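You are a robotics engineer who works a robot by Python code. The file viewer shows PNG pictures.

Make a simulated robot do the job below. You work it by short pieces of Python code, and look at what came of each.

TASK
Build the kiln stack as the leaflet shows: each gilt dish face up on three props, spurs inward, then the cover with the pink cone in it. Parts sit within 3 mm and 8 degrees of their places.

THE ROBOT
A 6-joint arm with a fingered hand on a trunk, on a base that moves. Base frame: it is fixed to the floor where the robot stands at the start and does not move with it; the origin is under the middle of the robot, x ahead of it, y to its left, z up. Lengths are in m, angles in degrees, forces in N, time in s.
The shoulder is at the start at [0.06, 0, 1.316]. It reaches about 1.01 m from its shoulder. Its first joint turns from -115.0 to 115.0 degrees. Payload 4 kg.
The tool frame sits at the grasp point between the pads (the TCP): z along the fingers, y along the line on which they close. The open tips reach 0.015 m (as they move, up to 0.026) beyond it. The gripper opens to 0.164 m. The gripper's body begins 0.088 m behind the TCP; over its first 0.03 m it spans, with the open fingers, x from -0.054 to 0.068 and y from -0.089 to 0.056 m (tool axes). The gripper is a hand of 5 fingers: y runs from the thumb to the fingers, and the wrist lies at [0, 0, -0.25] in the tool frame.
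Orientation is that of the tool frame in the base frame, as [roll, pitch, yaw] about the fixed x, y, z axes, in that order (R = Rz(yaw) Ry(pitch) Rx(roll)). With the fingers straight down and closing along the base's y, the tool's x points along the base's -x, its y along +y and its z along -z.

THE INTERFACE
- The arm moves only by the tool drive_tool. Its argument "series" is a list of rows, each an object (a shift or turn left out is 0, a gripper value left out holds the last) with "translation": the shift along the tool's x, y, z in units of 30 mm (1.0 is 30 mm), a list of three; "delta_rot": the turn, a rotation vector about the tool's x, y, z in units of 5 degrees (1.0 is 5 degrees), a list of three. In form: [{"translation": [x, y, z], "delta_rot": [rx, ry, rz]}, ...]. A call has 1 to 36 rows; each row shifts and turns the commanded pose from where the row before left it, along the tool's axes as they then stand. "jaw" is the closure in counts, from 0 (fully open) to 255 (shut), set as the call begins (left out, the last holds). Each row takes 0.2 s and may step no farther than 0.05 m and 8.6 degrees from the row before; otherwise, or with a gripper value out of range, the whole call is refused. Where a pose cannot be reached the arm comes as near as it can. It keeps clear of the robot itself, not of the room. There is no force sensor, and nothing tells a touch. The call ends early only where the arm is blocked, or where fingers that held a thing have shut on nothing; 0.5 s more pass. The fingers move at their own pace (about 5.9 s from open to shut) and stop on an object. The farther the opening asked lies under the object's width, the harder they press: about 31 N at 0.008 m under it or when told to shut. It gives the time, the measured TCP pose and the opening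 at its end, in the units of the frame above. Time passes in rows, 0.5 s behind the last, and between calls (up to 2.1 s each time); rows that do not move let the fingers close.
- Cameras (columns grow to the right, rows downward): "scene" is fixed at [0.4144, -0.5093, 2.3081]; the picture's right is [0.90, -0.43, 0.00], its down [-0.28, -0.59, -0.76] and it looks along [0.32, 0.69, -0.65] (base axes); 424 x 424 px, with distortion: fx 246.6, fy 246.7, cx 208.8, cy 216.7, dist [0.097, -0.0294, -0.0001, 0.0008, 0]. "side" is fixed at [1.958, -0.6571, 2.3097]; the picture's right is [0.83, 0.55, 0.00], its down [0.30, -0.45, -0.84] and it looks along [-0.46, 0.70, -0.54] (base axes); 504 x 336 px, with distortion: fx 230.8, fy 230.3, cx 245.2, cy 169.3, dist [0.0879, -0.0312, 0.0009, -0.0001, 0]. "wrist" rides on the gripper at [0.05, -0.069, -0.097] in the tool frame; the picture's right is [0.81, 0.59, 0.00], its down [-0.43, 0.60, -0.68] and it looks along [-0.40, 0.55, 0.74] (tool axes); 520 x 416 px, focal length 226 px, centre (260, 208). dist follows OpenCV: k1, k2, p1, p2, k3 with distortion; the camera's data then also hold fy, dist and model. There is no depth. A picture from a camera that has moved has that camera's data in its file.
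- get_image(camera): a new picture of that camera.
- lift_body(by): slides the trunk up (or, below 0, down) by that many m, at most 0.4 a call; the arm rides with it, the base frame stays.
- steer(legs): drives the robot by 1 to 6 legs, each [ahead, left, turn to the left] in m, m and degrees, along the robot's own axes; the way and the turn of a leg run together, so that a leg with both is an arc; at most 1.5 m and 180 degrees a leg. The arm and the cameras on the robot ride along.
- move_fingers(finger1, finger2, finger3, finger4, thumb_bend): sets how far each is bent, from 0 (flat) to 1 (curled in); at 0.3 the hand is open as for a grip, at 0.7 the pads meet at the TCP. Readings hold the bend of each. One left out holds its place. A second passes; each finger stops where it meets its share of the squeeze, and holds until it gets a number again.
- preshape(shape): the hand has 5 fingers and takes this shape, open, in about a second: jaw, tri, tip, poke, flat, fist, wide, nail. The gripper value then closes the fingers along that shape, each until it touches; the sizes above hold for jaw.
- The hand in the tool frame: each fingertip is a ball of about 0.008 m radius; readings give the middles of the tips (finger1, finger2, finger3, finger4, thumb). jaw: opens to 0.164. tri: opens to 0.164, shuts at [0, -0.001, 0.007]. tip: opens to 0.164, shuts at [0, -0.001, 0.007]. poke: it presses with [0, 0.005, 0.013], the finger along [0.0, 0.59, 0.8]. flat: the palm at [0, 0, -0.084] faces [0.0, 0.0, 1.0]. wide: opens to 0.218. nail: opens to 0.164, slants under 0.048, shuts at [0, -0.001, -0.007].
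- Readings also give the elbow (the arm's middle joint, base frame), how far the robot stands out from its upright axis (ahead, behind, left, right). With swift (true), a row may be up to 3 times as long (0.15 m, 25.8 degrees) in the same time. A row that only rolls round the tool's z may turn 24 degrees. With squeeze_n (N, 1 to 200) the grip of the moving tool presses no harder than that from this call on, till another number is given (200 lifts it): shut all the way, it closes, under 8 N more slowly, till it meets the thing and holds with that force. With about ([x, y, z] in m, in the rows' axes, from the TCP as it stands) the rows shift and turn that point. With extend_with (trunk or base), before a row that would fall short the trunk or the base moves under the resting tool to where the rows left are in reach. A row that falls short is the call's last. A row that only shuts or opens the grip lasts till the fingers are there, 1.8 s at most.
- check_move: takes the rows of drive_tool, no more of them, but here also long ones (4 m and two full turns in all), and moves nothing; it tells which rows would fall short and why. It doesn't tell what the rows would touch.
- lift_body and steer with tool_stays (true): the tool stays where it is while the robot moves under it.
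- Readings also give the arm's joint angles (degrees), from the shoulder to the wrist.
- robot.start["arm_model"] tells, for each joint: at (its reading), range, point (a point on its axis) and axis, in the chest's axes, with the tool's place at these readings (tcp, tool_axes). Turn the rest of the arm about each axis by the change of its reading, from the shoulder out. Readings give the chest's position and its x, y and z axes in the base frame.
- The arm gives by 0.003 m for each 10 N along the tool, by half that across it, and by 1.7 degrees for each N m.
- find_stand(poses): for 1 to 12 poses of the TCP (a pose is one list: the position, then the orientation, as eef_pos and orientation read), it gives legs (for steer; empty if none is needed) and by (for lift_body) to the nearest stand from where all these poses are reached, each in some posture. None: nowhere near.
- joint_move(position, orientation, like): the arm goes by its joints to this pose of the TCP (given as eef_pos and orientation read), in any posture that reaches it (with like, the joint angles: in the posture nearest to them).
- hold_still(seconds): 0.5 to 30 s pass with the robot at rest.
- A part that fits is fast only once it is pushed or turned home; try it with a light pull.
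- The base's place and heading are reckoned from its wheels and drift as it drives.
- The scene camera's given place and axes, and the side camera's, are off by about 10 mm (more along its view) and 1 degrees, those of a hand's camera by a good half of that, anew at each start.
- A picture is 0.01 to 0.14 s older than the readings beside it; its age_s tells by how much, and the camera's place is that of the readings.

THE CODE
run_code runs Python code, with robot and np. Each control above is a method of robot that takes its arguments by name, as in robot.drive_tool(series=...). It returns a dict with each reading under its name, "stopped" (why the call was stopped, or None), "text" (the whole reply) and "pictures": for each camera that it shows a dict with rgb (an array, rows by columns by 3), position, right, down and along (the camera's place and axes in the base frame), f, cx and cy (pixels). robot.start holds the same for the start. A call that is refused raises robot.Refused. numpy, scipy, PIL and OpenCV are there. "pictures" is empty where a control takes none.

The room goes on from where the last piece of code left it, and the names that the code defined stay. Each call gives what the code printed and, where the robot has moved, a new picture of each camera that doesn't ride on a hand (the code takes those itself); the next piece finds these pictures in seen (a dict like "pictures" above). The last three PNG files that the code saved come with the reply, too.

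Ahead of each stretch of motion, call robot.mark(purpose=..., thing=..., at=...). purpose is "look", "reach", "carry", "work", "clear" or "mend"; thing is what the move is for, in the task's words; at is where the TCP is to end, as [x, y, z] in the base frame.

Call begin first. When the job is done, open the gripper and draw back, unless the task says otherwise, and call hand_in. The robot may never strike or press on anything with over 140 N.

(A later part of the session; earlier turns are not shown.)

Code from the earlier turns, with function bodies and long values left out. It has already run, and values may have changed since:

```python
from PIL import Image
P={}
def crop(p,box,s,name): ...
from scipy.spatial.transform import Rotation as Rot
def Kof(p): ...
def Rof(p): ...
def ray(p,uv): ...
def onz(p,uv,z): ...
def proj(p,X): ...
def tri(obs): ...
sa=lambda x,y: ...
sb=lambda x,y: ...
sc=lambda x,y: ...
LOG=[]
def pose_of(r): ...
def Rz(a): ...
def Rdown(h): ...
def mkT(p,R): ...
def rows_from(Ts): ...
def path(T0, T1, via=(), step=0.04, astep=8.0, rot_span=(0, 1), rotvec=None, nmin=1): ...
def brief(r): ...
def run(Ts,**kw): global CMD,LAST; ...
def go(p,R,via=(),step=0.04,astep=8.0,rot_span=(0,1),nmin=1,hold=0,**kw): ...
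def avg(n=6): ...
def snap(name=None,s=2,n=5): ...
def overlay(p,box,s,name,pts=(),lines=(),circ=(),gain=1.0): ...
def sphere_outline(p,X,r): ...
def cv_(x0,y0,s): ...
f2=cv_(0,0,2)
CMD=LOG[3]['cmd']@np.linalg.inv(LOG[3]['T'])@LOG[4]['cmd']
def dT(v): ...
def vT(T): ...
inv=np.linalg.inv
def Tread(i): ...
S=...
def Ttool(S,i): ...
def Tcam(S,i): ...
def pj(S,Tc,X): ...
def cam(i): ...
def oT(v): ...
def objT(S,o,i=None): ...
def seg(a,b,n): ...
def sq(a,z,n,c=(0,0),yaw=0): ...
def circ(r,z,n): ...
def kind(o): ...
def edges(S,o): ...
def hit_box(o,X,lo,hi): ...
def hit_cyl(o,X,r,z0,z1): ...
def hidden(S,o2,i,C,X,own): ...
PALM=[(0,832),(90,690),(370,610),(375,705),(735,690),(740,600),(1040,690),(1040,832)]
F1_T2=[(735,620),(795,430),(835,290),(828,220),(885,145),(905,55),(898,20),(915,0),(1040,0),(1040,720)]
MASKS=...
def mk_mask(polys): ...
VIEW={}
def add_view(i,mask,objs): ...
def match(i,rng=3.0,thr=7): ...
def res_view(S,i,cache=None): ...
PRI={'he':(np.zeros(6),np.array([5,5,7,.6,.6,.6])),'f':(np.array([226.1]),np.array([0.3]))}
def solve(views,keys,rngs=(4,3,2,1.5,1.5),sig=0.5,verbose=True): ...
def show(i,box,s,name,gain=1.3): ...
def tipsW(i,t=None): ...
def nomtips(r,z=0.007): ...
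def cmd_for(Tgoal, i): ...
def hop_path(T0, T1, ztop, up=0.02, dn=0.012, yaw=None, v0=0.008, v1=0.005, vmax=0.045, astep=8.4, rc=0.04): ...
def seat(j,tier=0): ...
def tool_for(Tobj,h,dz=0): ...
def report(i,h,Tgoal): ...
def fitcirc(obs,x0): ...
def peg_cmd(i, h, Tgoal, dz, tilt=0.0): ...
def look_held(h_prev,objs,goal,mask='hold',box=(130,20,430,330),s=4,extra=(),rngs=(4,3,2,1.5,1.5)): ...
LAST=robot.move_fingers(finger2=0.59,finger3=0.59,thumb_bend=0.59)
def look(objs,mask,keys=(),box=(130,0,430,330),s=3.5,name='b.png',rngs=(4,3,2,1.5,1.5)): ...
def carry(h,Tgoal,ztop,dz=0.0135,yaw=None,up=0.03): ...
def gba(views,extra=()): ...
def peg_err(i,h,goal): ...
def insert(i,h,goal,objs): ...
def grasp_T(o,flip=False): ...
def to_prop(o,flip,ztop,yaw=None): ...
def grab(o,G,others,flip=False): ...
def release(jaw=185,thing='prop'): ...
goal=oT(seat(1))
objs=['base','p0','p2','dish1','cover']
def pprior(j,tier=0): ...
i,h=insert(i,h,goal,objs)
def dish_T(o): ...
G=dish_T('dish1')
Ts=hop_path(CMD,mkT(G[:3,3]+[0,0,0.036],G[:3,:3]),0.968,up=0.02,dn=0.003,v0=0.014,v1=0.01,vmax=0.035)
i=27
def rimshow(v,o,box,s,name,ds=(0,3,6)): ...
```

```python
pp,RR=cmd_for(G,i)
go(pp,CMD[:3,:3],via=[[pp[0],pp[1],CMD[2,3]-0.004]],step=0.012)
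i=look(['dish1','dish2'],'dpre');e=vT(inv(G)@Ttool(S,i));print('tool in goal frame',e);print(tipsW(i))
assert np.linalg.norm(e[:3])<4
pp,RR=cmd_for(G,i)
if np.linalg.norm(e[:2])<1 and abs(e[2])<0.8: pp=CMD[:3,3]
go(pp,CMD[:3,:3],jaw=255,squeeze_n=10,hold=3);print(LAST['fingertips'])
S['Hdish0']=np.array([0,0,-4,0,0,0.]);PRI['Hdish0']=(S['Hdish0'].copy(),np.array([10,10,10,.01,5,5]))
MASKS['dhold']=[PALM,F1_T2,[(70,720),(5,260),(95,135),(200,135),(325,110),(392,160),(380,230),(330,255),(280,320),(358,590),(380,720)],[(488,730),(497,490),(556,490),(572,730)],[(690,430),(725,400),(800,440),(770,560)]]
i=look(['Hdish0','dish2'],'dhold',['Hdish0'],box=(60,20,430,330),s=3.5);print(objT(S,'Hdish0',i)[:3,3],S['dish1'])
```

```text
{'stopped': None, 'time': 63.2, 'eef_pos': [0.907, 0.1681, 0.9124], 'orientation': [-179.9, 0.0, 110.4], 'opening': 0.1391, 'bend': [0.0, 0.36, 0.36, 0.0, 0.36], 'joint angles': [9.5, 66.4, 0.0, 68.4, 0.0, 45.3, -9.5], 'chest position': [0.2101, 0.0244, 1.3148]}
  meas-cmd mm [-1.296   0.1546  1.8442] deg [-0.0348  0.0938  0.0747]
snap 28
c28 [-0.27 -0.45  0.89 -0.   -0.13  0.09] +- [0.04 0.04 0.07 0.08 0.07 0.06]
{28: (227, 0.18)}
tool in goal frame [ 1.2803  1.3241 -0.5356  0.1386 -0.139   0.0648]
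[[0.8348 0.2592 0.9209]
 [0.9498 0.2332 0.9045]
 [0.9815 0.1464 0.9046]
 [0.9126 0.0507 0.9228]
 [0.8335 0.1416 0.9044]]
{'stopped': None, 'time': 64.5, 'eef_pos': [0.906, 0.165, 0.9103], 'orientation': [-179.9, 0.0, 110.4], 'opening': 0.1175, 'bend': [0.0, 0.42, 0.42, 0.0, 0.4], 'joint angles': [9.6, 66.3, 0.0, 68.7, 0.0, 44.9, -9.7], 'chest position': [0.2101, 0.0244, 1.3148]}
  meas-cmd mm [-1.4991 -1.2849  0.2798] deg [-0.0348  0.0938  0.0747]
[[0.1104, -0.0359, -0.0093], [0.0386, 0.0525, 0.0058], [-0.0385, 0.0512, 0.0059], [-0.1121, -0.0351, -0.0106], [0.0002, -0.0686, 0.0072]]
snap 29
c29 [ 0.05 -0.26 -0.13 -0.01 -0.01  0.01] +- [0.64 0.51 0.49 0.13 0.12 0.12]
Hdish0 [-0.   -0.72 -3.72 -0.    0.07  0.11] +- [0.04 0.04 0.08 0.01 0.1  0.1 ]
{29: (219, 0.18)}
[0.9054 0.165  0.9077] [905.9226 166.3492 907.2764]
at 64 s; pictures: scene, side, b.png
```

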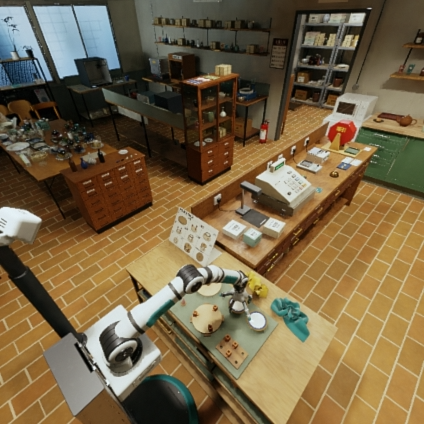

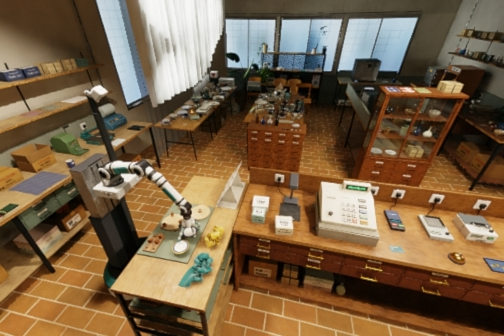

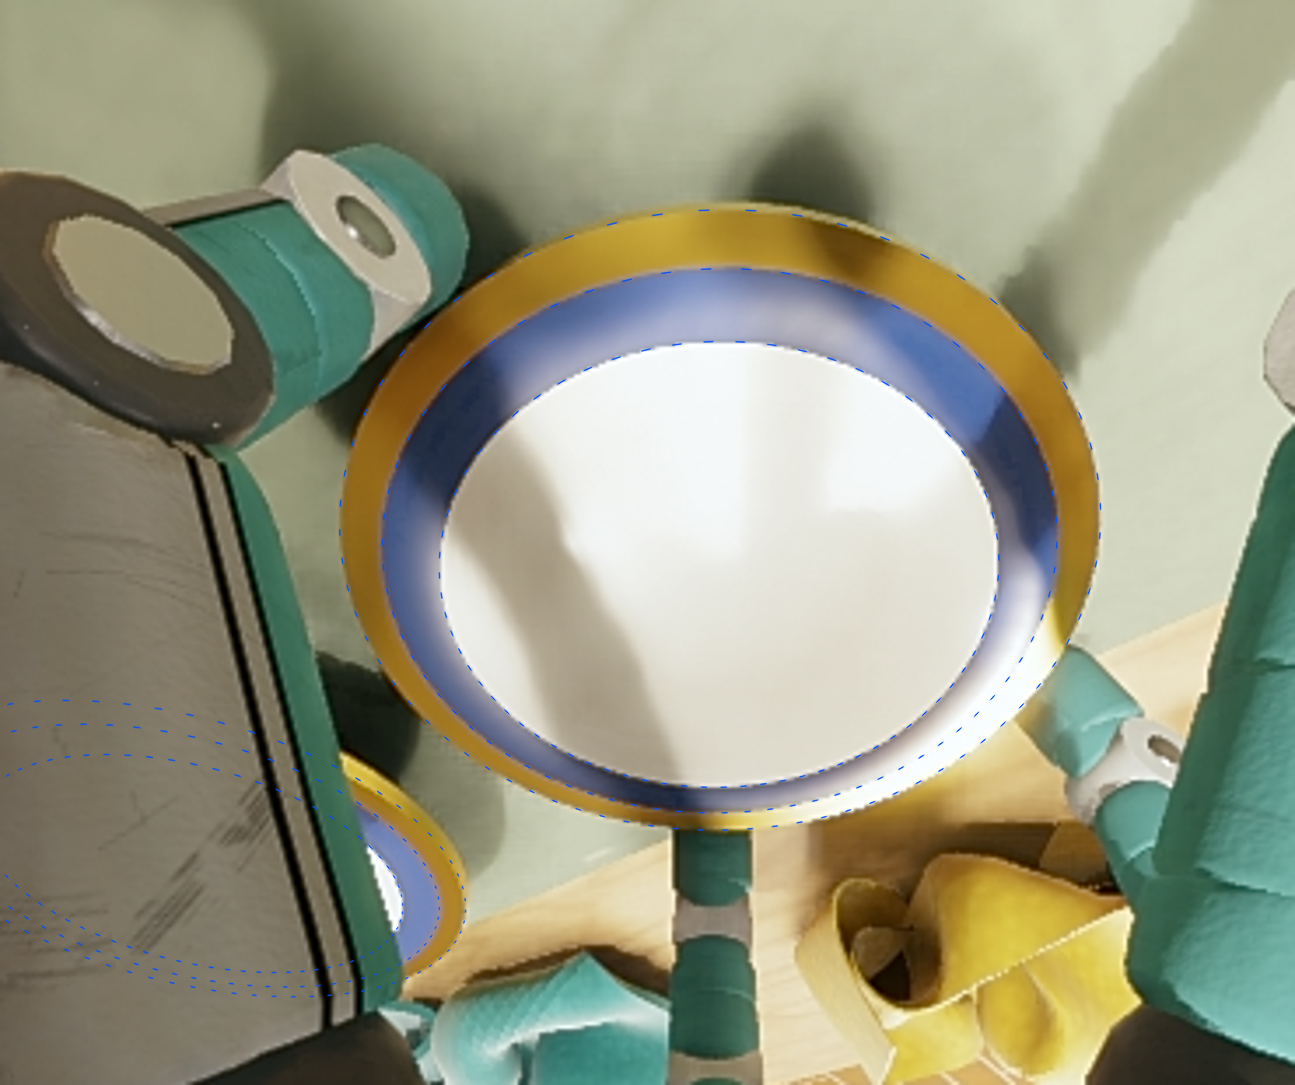

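```python
def dish_seat(tier): b=S['base'];return np.array([b[0],b[1],b[2]+33.7*(tier+1)-16.2+4])
robot.mark(purpose='carry',thing='gilt dish',at=((dish_seat(0)+[0,0,4])/1000).tolist())
LAST=robot.move_fingers(finger1=0,finger4=0);brief(LAST);print(LAST['fingertips'])
Rg=Rdown(S['base'][3]-90)
pp=(dish_seat(0)+[0,0,4+27])/1000+Rg[:,1]*0.0012
Ts=hop_path(CMD,mkT(pp,Rg),0.958,up=0.018,dn=0.003,v0=0.005,v1=0.005,vmax=0.03,rc=0.03)
print(np.array([T[:3,3] for T in Ts]))
run(Ts+[Ts[-1]]);print(LAST['fingertips'])
def look_dish(hprev,objs,tier,keys=()):
    h='Hdish%d'%len(LOG);S[h]=S[hprev].copy();PRI[h]=(S[h].copy(),np.array([10,10,10,.01,5,5]))
    i=look([h]+objs,'dhold',[h]+list(keys),box=(40,0,460,340),s=3)
    print('dish - seat',objT(S,h,i)[:3,3]*1000-dish_seat(tier),'tilt',np.degrees(objT(S,h,i)[:2,2]),'track',(Ttool(S,i)[:3,3]-CMD[:3,3])*1000);return i,h
i,h=look_dish('Hdish0',['base','p0','p1','p2','dish2','rC','rD','rE'],0,['p1'])
```

```text
{'stopped': None, 'time': 65.4, 'eef_pos': [0.906, 0.165, 0.9104], 'orientation': [-179.9, 0.0, 110.4], 'opening': 0.1034, 'bend': [0.0, 0.42, 0.42, 0.0, 0.41], 'joint angles': [9.6, 66.3, 0.0, 68.7, 0.0, 45.0, -9.7], 'chest position': [0.2101, 0.0244, 1.3148]}
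[[0.1132, -0.0364, -0.011], [0.0386, 0.0525, 0.0058], [-0.0385, 0.0512, 0.0059], [-0.1116, -0.0373, -0.0117], [0.0002, -0.0686, 0.0072]]
[[0.9075 0.1663 0.91  ]
 [0.9075 0.1663 0.9142]
 [0.9075 0.1663 0.9224]
 [0.9059 0.1664 0.9402]
 [0.886  0.1675 0.9573]
 [0.8564 0.1693 0.958 ]
 [0.8268 0.171  0.958 ]
 [0.7971 0.1727 0.958 ]
 [0.7675 0.1744 0.958 ]
 [0.7378 0.1762 0.958 ]
 [0.712  0.1777 0.9559]
 [0.701  0.1783 0.9464]
 [0.7007 0.1783 0.941 ]]
{'stopped': None, 'time': 68.2, 'eef_pos': [0.6997, 0.1776, 0.9438], 'orientation': [-179.9, 0.1, 110.3], 'opening': 0.1094, 'bend': [0.0, 0.43, 0.43, 0.0, 0.41], 'joint angles': [3.4, 41.6, 0.0, 115.9, -0.1, 22.5, -3.4], 'chest position': [0.2076, 0.0251, 1.3154]}
  meas-cmd mm [-1.0202 -0.7265  2.791 ] deg [-0.1285  0.0591 -0.0254]
[[0.1181, -0.039, -0.0163], [0.0383, 0.0517, 0.0051], [-0.0374, 0.0514, 0.0058], [-0.1116, -0.0373, -0.0117], [0.0002, -0.0686, 0.0072]]
snap 30
c30 [-0.36 -0.78  0.29 -0.05 -0.03  0.01] +- [0.09 0.07 0.11 0.04 0.04 0.03]
Hdish30 [ 0.44  0.01 -3.3  -0.    0.74 -0.62] +- [0.16 0.13 0.25 0.01 0.34 0.37]
p1 [643.86 224.73 922.27 320.51   0.03  -0.06] +- [0.09 0.11 0.23 0.34 0.13 0.13]
{30: (325, 0.22)}
dish - seat [-1.0065 -1.5178 30.3449] tilt [-0.8779  0.4748] track [-2.2935 -1.5169  2.643 ]
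at 68 s; pictures: scene, side, b.png
```

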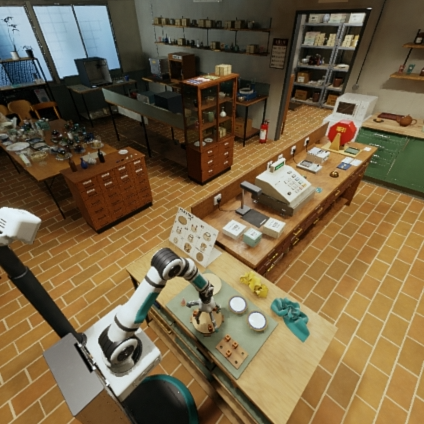

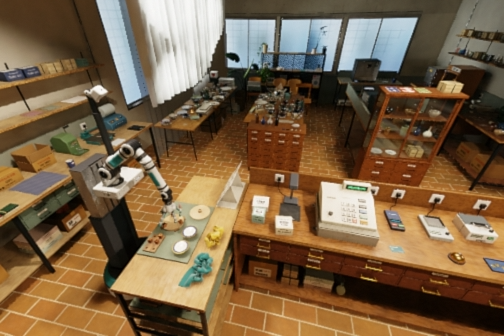

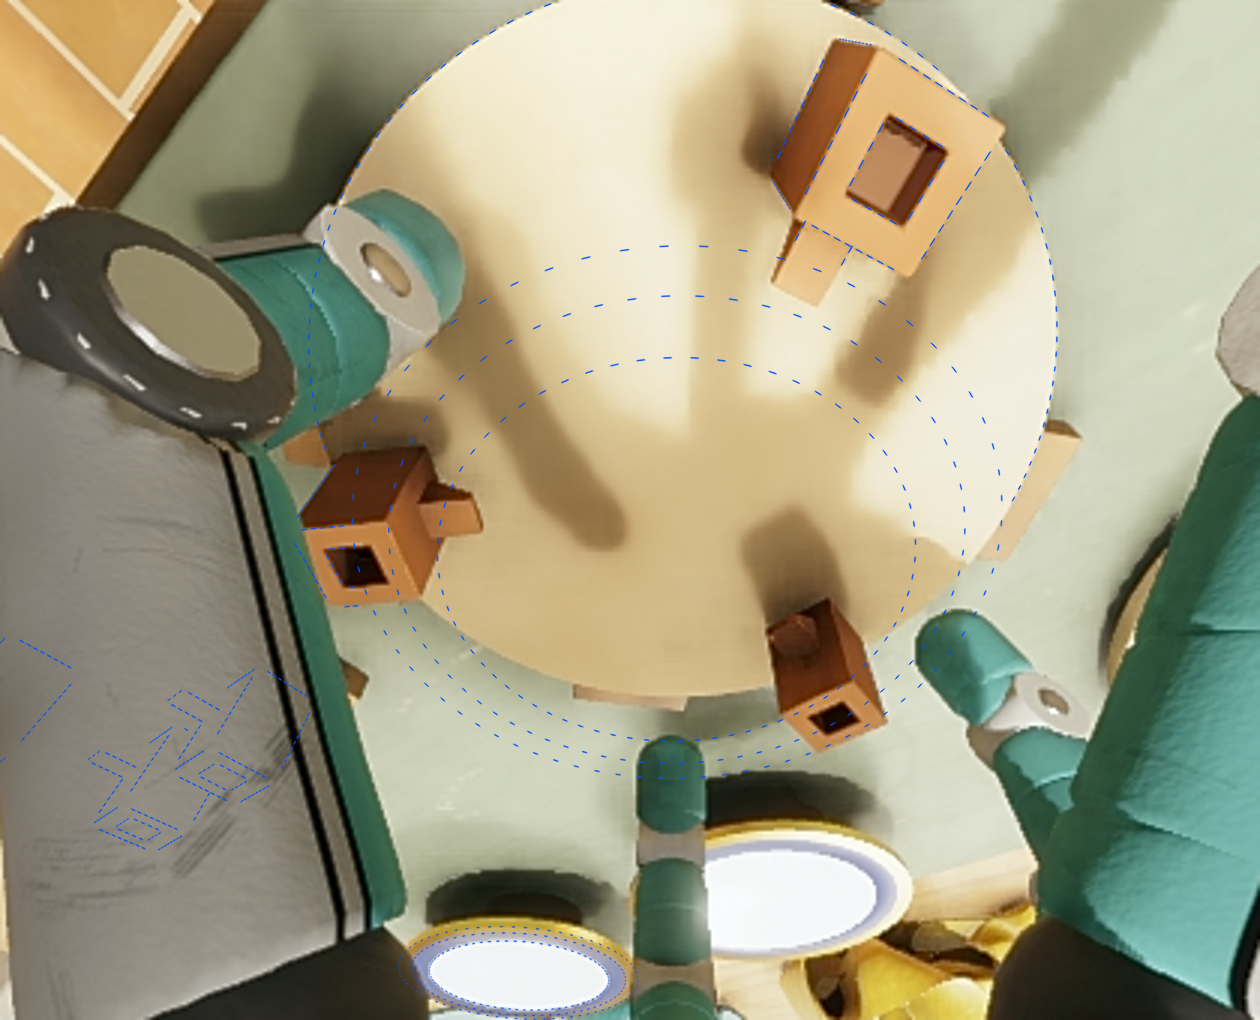

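```python
S['dish1b']=np.r_[S['dish1'],0,0,0];PRI['dish1b']=(S['dish1b'].copy(),np.array([10,10,10,.01,5,5]))
add_view(30,'dhold',['base','p0','p1','p2','dish2','dish1b','cover'])
solve([30],['c30','dish1b','p0','p1','p2']);show(30,(40,0,460,360),3,'b.png',gain=1);print(S['dish1'])
for k in (7,8,17,18,22,23,29,30): print(k,LOG[k]['tips'][[1,2,4]].ravel(),LOG[k]['r']['opening'])
crop(seen['side'],(135,195,235,275),10,'a.png')
```

```text
c30 [-0.3  -0.84  0.44 -0.06 -0.06 -0.  ] +- [0.1  0.1  0.1  0.06 0.05 0.04]
dish1b [905.73 164.55 906.63   0.     0.07  -0.34] +- [3.43 0.29 1.65 0.01 0.25 0.32]
p0 [767.79 203.24 922.24 202.47  -0.05   0.01] +- [0.28 0.11 0.23 0.43 0.14 0.14]
p1 [643.75 224.73 922.16 320.71   0.05  -0.04] +- [0.1  0.12 0.22 0.26 0.13 0.13]
p2 [687.19 106.68 922.25 440.64  -0.02   0.05] +- [0.17 0.19 0.24 0.36 0.14 0.14]
{30: (604, 0.17)}
[905.9226 166.3492 907.2764]
7 [ 0.012   0.016   0.0071 -0.0111  0.0162  0.008   0.0005 -0.0197  0.0079] 0.0197
8 [ 0.0097  0.015   0.006  -0.0102  0.0144  0.0055  0.0001 -0.018   0.0059] 0.0214
17 [ 0.0115  0.0151  0.0065 -0.0111  0.0163  0.0071  0.0003 -0.019   0.007 ] 0.0205
18 [ 0.01    0.0131  0.006  -0.0119  0.0143  0.0061  0.0008 -0.0189  0.0065] 0.0224
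22 [ 0.0121  0.0168  0.0068 -0.0117  0.0163  0.007   0.0001 -0.0185  0.0078] 0.0216
23 [ 0.0111  0.0152  0.0058 -0.0116  0.0158  0.0054 -0.0005 -0.0175  0.0062] 0.0229
29 [ 0.0386  0.0525  0.0058 -0.0385  0.0512  0.0059  0.0002 -0.0686  0.0072] 0.1175
30 [ 0.0383  0.0517  0.0051 -0.0374  0.0514  0.0058  0.0002 -0.0686  0.0072] 0.1094
at 68 s; pictures: b.png, a.png
```

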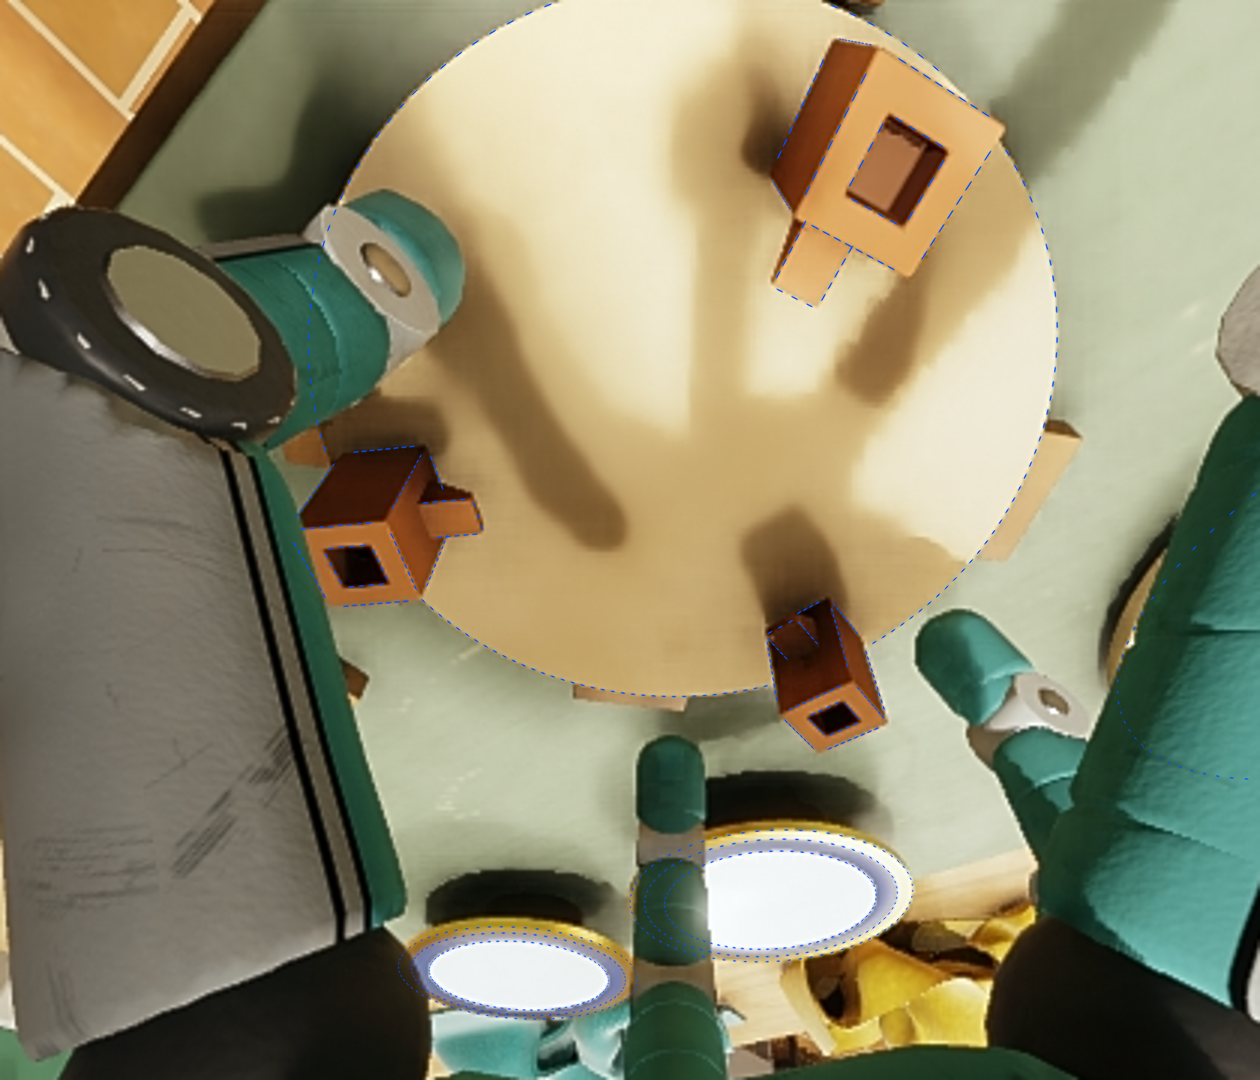

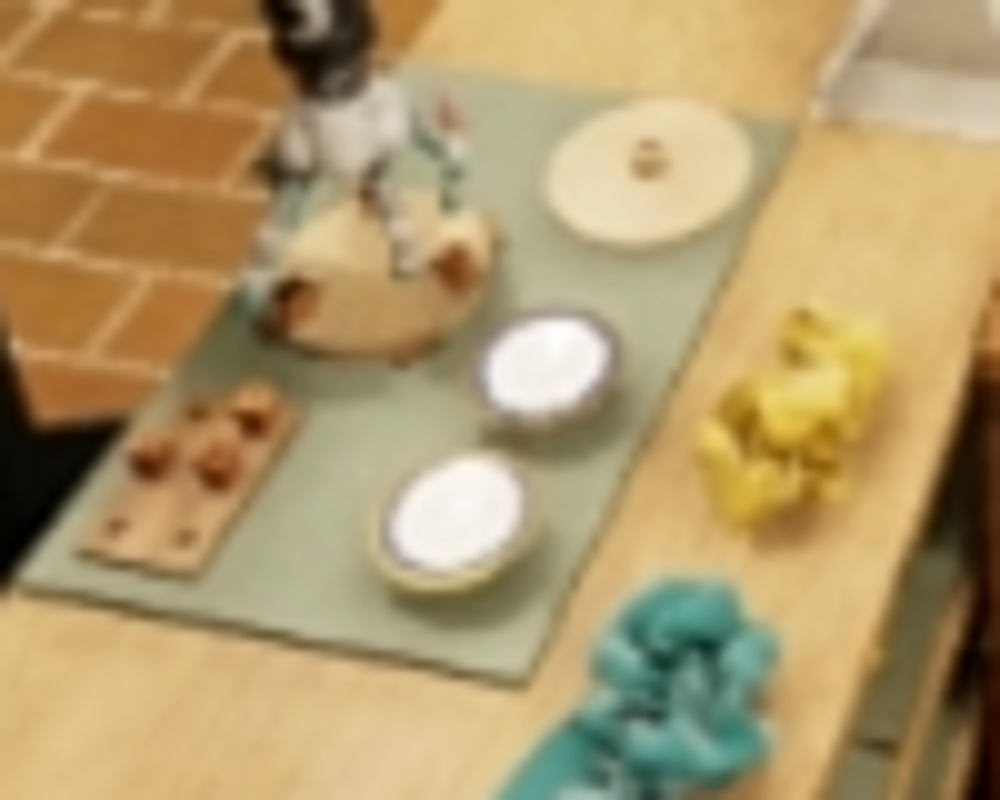

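```python
S['dish1c']=np.array([905.4,164.8,907.3]);G=dish_T('dish1c')
robot.mark(purpose='mend',thing='gilt dish',at=G[:3,3].tolist())
Ts=hop_path(CMD,mkT(G[:3,3]+[0.002,0.001,-0.001],G[:3,:3]),0.955,up=0.001,dn=0.018,v0=0.01,v1=0.005,vmax=0.035,rc=0.03)
run(Ts,jaw=36)
i=look(['dish1c','dish2'],'dpre');e=vT(inv(G)@Ttool(S,i));print('tool in goal frame',e);print(tipsW(i))
assert np.linalg.norm(e[:3])<4 and LAST['shape']=='tri'
pp,RR=cmd_for(G,i)
if np.linalg.norm(e[:2])<1.3 and abs(e[2])<0.8: pp=CMD[:3,3]
go(pp,CMD[:3,:3],jaw=255,squeeze_n=12,hold=9);print(LAST['fingertips'])
i,h=look_dish('Hdish0',['dish2'],0)
```

```text
{'stopped': None, 'time': 71.0, 'eef_pos': [0.9062, 0.1648, 0.9129], 'orientation': [-179.9, 0.0, 110.3], 'opening': 0.1395, 'bend': [0.0, 0.36, 0.36, 0.0, 0.36], 'joint angles': [9.7, 66.0, 0.0, 69.0, 0.0, 45.0, -9.7], 'chest position': [0.2095, 0.0248, 1.315]}
  meas-cmd mm [-1.2 -1.   2.6] deg [-0.0347  0.0938 -0.0253]
snap 31
c31 [-0.75  1.1   0.19 -0.04 -0.1   0.45] +- [0.04 0.04 0.07 0.08 0.07 0.06]
{31: (237, 0.19)}
tool in goal frame [-0.4998  1.8884 -1.5945  0.064  -0.0936  0.4864]
[[0.8348 0.2583 0.9225]
 [0.951  0.2294 0.9051]
 [0.9823 0.1432 0.9057]
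 [0.9101 0.0474 0.9248]
 [0.8338 0.1381 0.9056]]
{'stopped': None, 'time': 73.8, 'eef_pos': [0.903, 0.1657, 0.9123], 'orientation': [-179.9, 0.1, 110.3], 'opening': 0.1099, 'bend': [0.19, 0.44, 0.44, 0.17, 0.43], 'joint angles': [9.6, 65.9, 0.0, 69.4, -0.1, 44.7, -9.5], 'chest position': [0.2096, 0.0248, 1.315]}
  meas-cmd mm [-2.4555  0.0872  3.5945] deg [-0.1285  0.0591 -0.0254]
[[0.0955, -0.0322, 0.0023], [0.0365, 0.0499, 0.0061], [-0.0357, 0.0497, 0.0064], [-0.0995, -0.0331, 0.0004], [0.0007, -0.0654, 0.0059]]
snap 32
c32 [-0.44 -0.05 -0.66 -0.01 -0.03  0.  ] +- [0.65 0.54 0.54 0.13 0.13 0.12]
Hdish32 [ 0.45 -1.73 -2.43  0.    1.42  0.19] +- [0.04 0.05 0.08 0.01 0.11 0.11]
{32: (193, 0.18)}
dish - seat [202.2631 -13.5714   0.6321] tilt [-1.2112 -0.5287] track [-2.1275 -0.2469  4.3659]
at 74 s; pictures: scene, side, b.png
```

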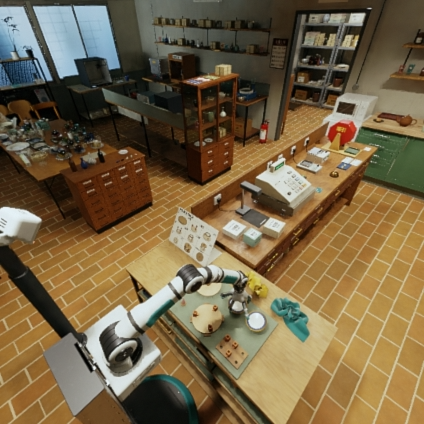

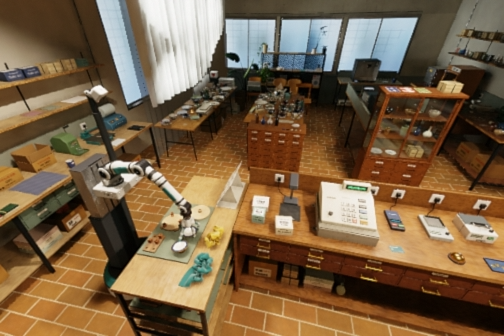

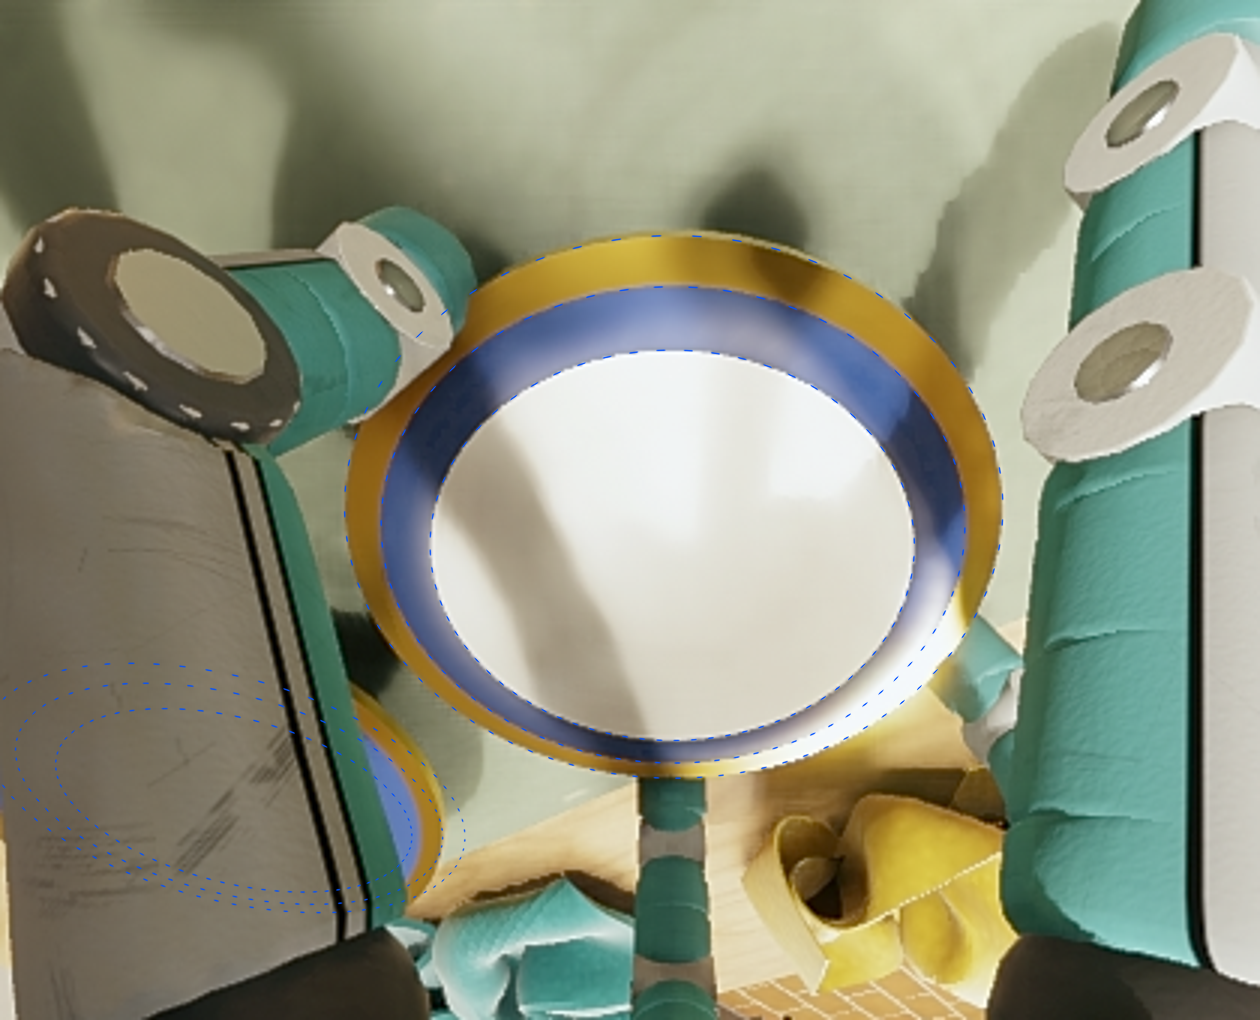

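```python
print(tipsW(i))
def av(c,n=6): return np.mean([robot.get_image(camera=c)['pictures'][c]['rgb'].astype(float) for _ in range(n)],axis=0).round().astype(np.uint8)
A=av('side');B=av('scene')
Image.fromarray(np.hstack([P['side']['rgb'][222:266,165:205],A[222:266,165:205]])).resize((1280,704),Image.BICUBIC).save('a.png')
Image.fromarray(np.hstack([P['scene']['rgb'][290:340,225:275],B[290:340,225:275]])).resize((1400,700),Image.BICUBIC).save('c.png')
show(i,(0,0,520,416),2.4,'b.png',gain=1.4)
```

```text
[[0.84   0.2438 0.9106]
 [0.9375 0.2169 0.9068]
 [0.9623 0.1491 0.9067]
 [0.9068 0.0606 0.9129]
 [0.8417 0.1433 0.9073]]
at 74 s; pictures: a.png, c.png, b.png
```

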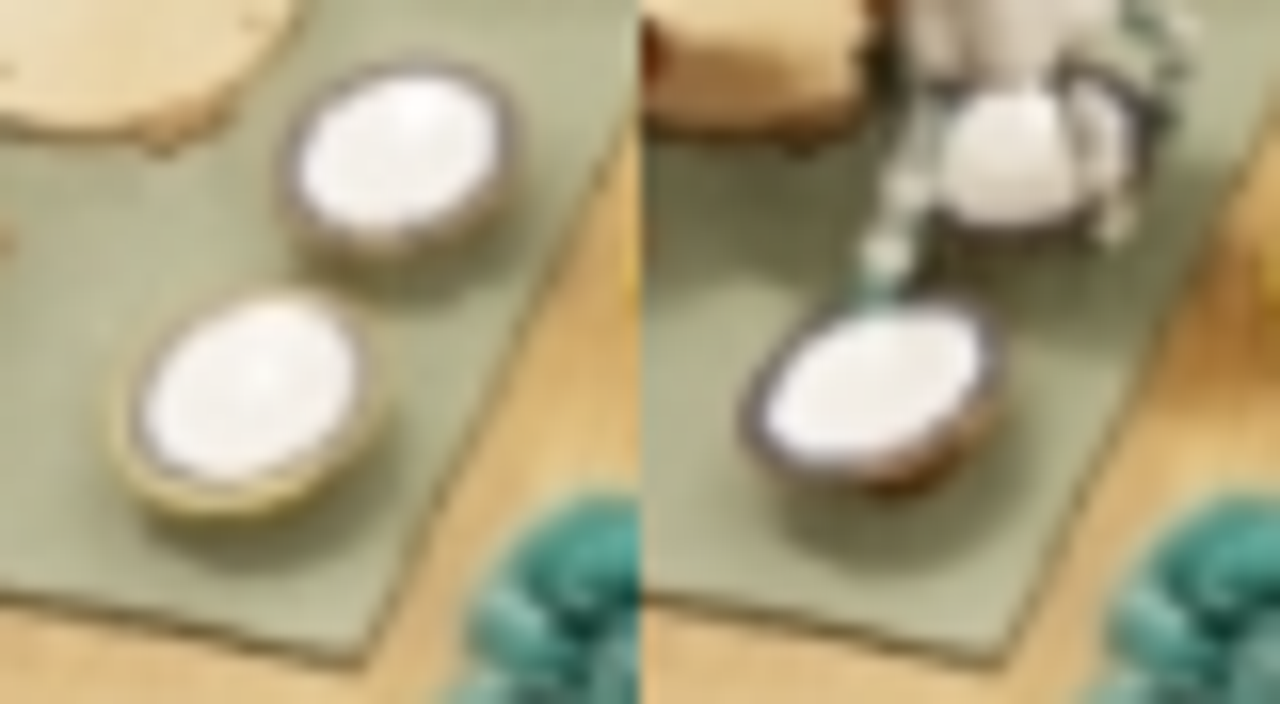

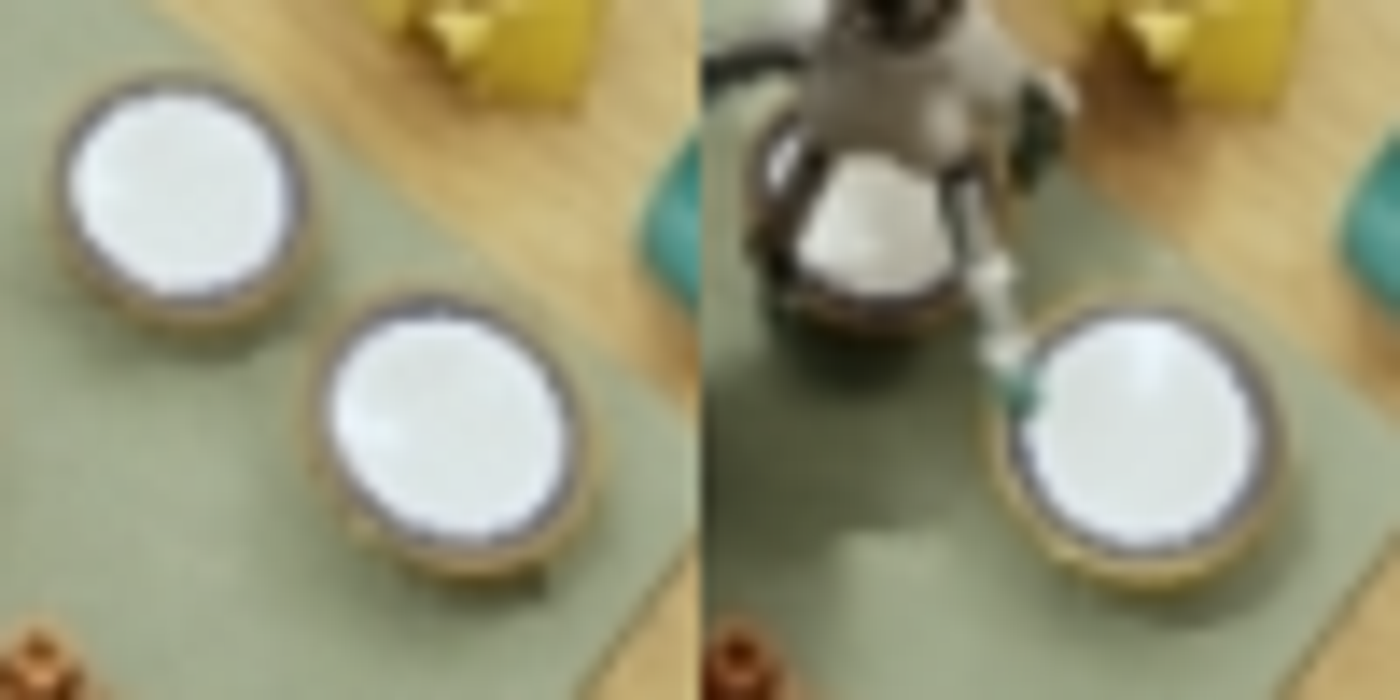

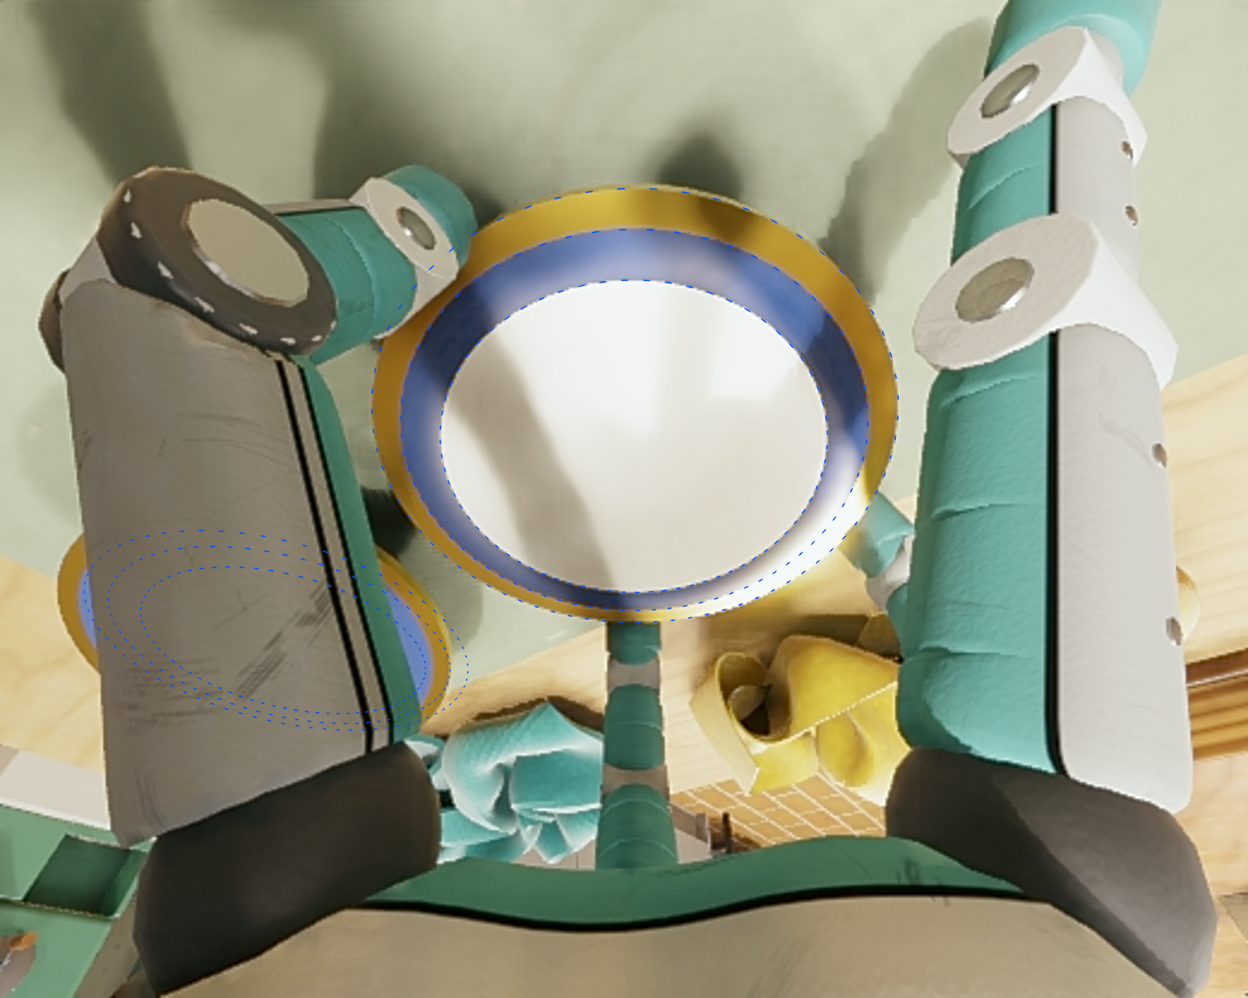

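```python
robot.mark(purpose='carry',thing='gilt dish',at=((dish_seat(0)+[0,0,3])/1000).tolist())
Ts=[mkT(CMD[:3,3]+[0,0,z/1000],CMD[:3,:3]) for z in (0,2.5,5,7.5,10,13,17,23,30)]
run(Ts);print(LAST['fingertips'])
MASKS['dhold'][1]=MASKS['hold'][1]
i,h=look_dish(h,['dish2'],0)
A=av('side');B=av('scene')
Image.fromarray(np.hstack([P['side']['rgb'][222:266,165:205],A[222:266,165:205]])).resize((1280,704),Image.BICUBIC).save('a.png')
Image.fromarray(np.hstack([P['scene']['rgb'][290:340,225:275],B[290:340,225:275]])).resize((1400,700),Image.BICUBIC).save('c.png')
show(i,(0,0,520,416),2.4,'b.png',gain=1.2)
```

```text
{'stopped': None, 'time': 75.8, 'eef_pos': [0.9039, 0.1643, 0.9415], 'orientation': [-179.9, 0.0, 110.3], 'opening': 0.1098, 'bend': [0.19, 0.44, 0.44, 0.17, 0.43], 'joint angles': [9.8, 62.4, 0.0, 71.2, 0.0, 46.3, -9.8], 'chest position': [0.2096, 0.0248, 1.315]}
  meas-cmd mm [-1.5555 -1.3128  2.7945] deg [-0.0347  0.0938 -0.0253]
[[0.0955, -0.0322, 0.0023], [0.0365, 0.0499, 0.0061], [-0.0357, 0.0497, 0.0064], [-0.0991, -0.032, 0.0003], [0.0007, -0.0654, 0.0059]]
snap 33
c33 [-0.79 -0.93 -0.29 -0.01 -0.04  0.05] +- [0.57 0.52 0.59 0.13 0.12 0.12]
Hdish33 [ 0.41 -1.7  -2.3  -0.    1.6   0.57] +- [0.04 0.05 0.08 0.01 0.11 0.11]
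{33: (204, 0.16)}
dish - seat [202.8393 -15.5121  29.897 ] tilt [-1.2358 -1.0195] track [-1.5665 -2.2342  3.4949]
at 76 s; pictures: scene, side, a.png, c.png, b.png
```

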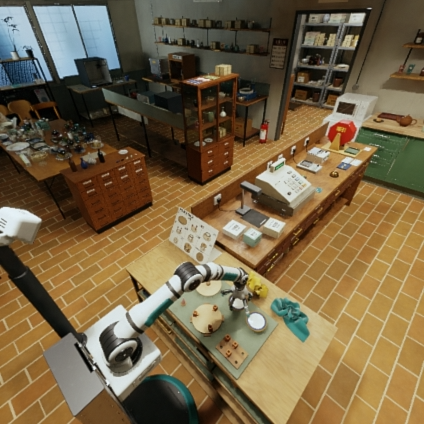

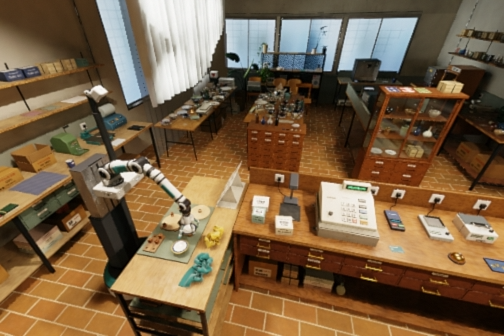

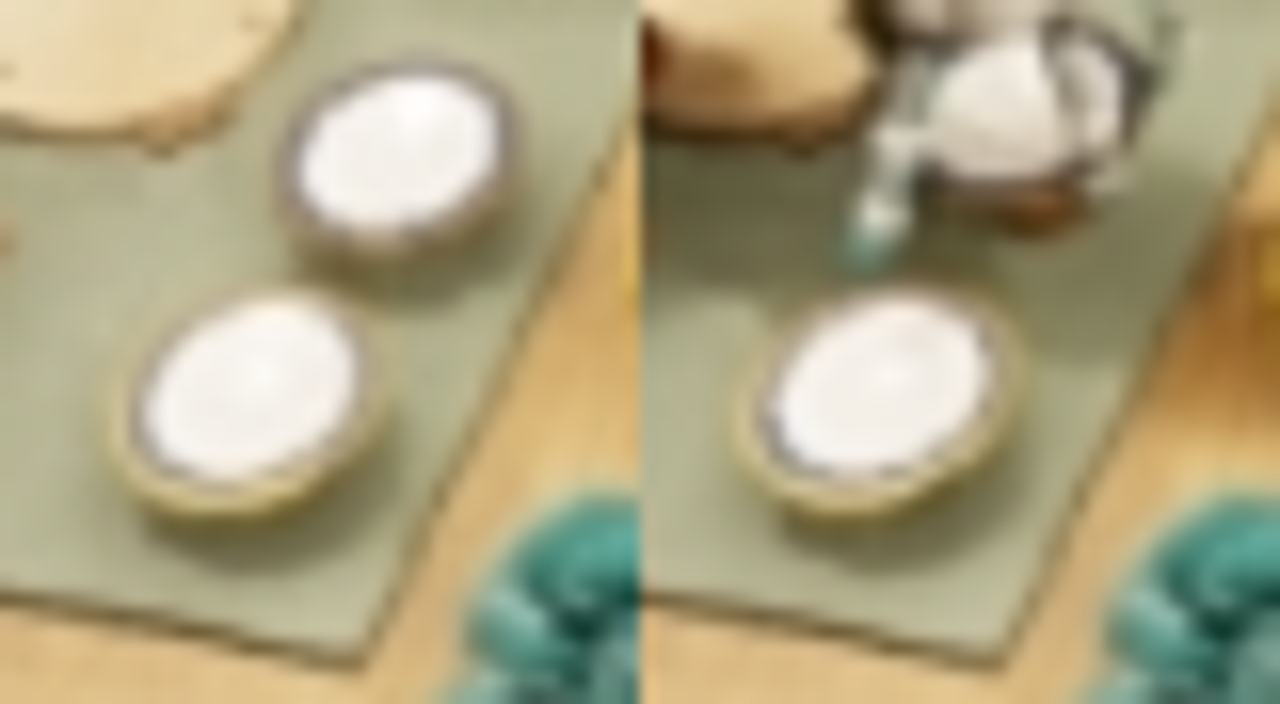

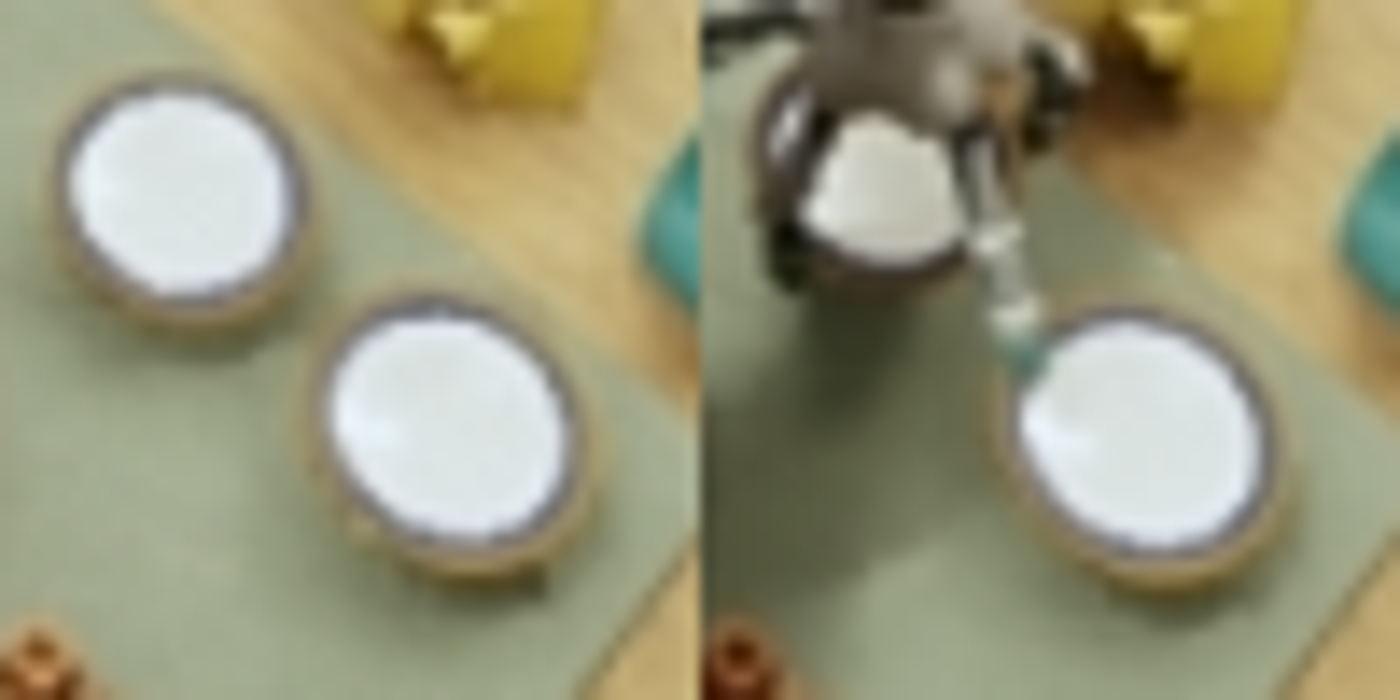

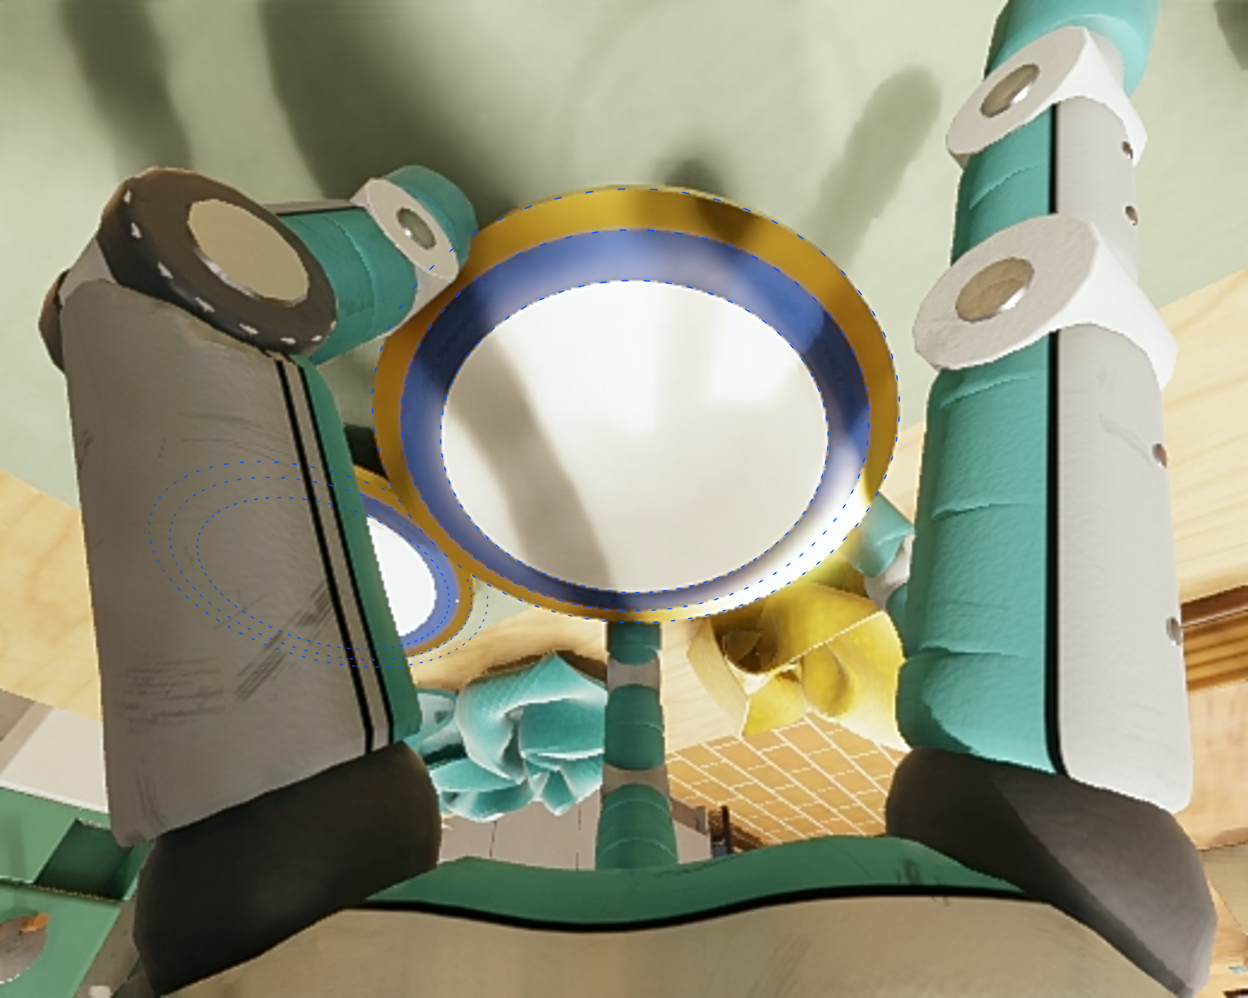

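```python
S['dish2o']=S['dish2'].copy()
for v in VIEW: VIEW[v]['objs']=[o if o!='dish2' else 'dish2o' for o in VIEW[v]['objs']]
S['dish2']=S['dish2']+[-7,-3,0]
G=tool_for(mkT(dish_seat(0)/1000,Rz(S['base'][3]-90)),h,0.021)
pp=G[:3,3]+[0.002,0.0015,-0.001]
Rg=Rot.from_rotvec(0.8*Rot.from_matrix(G[:3,:3]@CMD[:3,:3].T).as_rotvec()).as_matrix()@CMD[:3,:3]
go(pp,Rg,via=[[0.89,0.166,0.958],[0.72,0.178,0.96],[pp[0],pp[1],0.955]],step=0.025,rot_span=(0,.7),hold=2)
print(LAST['fingertips'])
STK=['base','p0','p1','p2']
i,h=look_dish(h,STK,0);print(tipsW(i))
```

```text
{'stopped': None, 'time': 78.5, 'eef_pos': [0.703, 0.182, 0.9369], 'orientation': [-178.7, 0.2, 110.3], 'opening': 0.109, 'bend': [0.2, 0.44, 0.44, 0.17, 0.43], 'joint angles': [2.8, 43.5, 0.0, 113.8, -0.6, 23.9, -2.3], 'chest position': [0.209, 0.0253, 1.3148]}
  meas-cmd mm [-0.0979  1.5677  4.6463] deg [ 0.234   0.1118 -0.0306]
[[0.095, -0.0315, 0.0032], [0.0361, 0.0491, 0.0062], [-0.0364, 0.0498, 0.0059], [-0.0991, -0.032, 0.0003], [-0.0001, -0.0657, 0.0058]]
snap 34
c34 [-0.67 -0.16  1.14 -0.13 -0.09 -0.04] +- [0.07 0.07 0.1  0.07 0.07 0.05]
Hdish34 [ 0.67 -1.29 -1.01 -0.    2.77  1.05] +- [0.04 0.05 0.08 0.01 0.11 0.11]
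{34: (294, 0.17)}
dish - seat [ 1.3279  2.7107 24.174 ] tilt [-1.2068 -1.2453] track [-1.1833  1.2753  2.9043]
[[0.6393 0.2598 0.9321]
 [0.7353 0.2325 0.9277]
 [0.7611 0.1648 0.9284]
 [0.7064 0.0777 0.9361]
 [0.6403 0.1587 0.9307]]
at 79 s; pictures: scene, side, b.png
```

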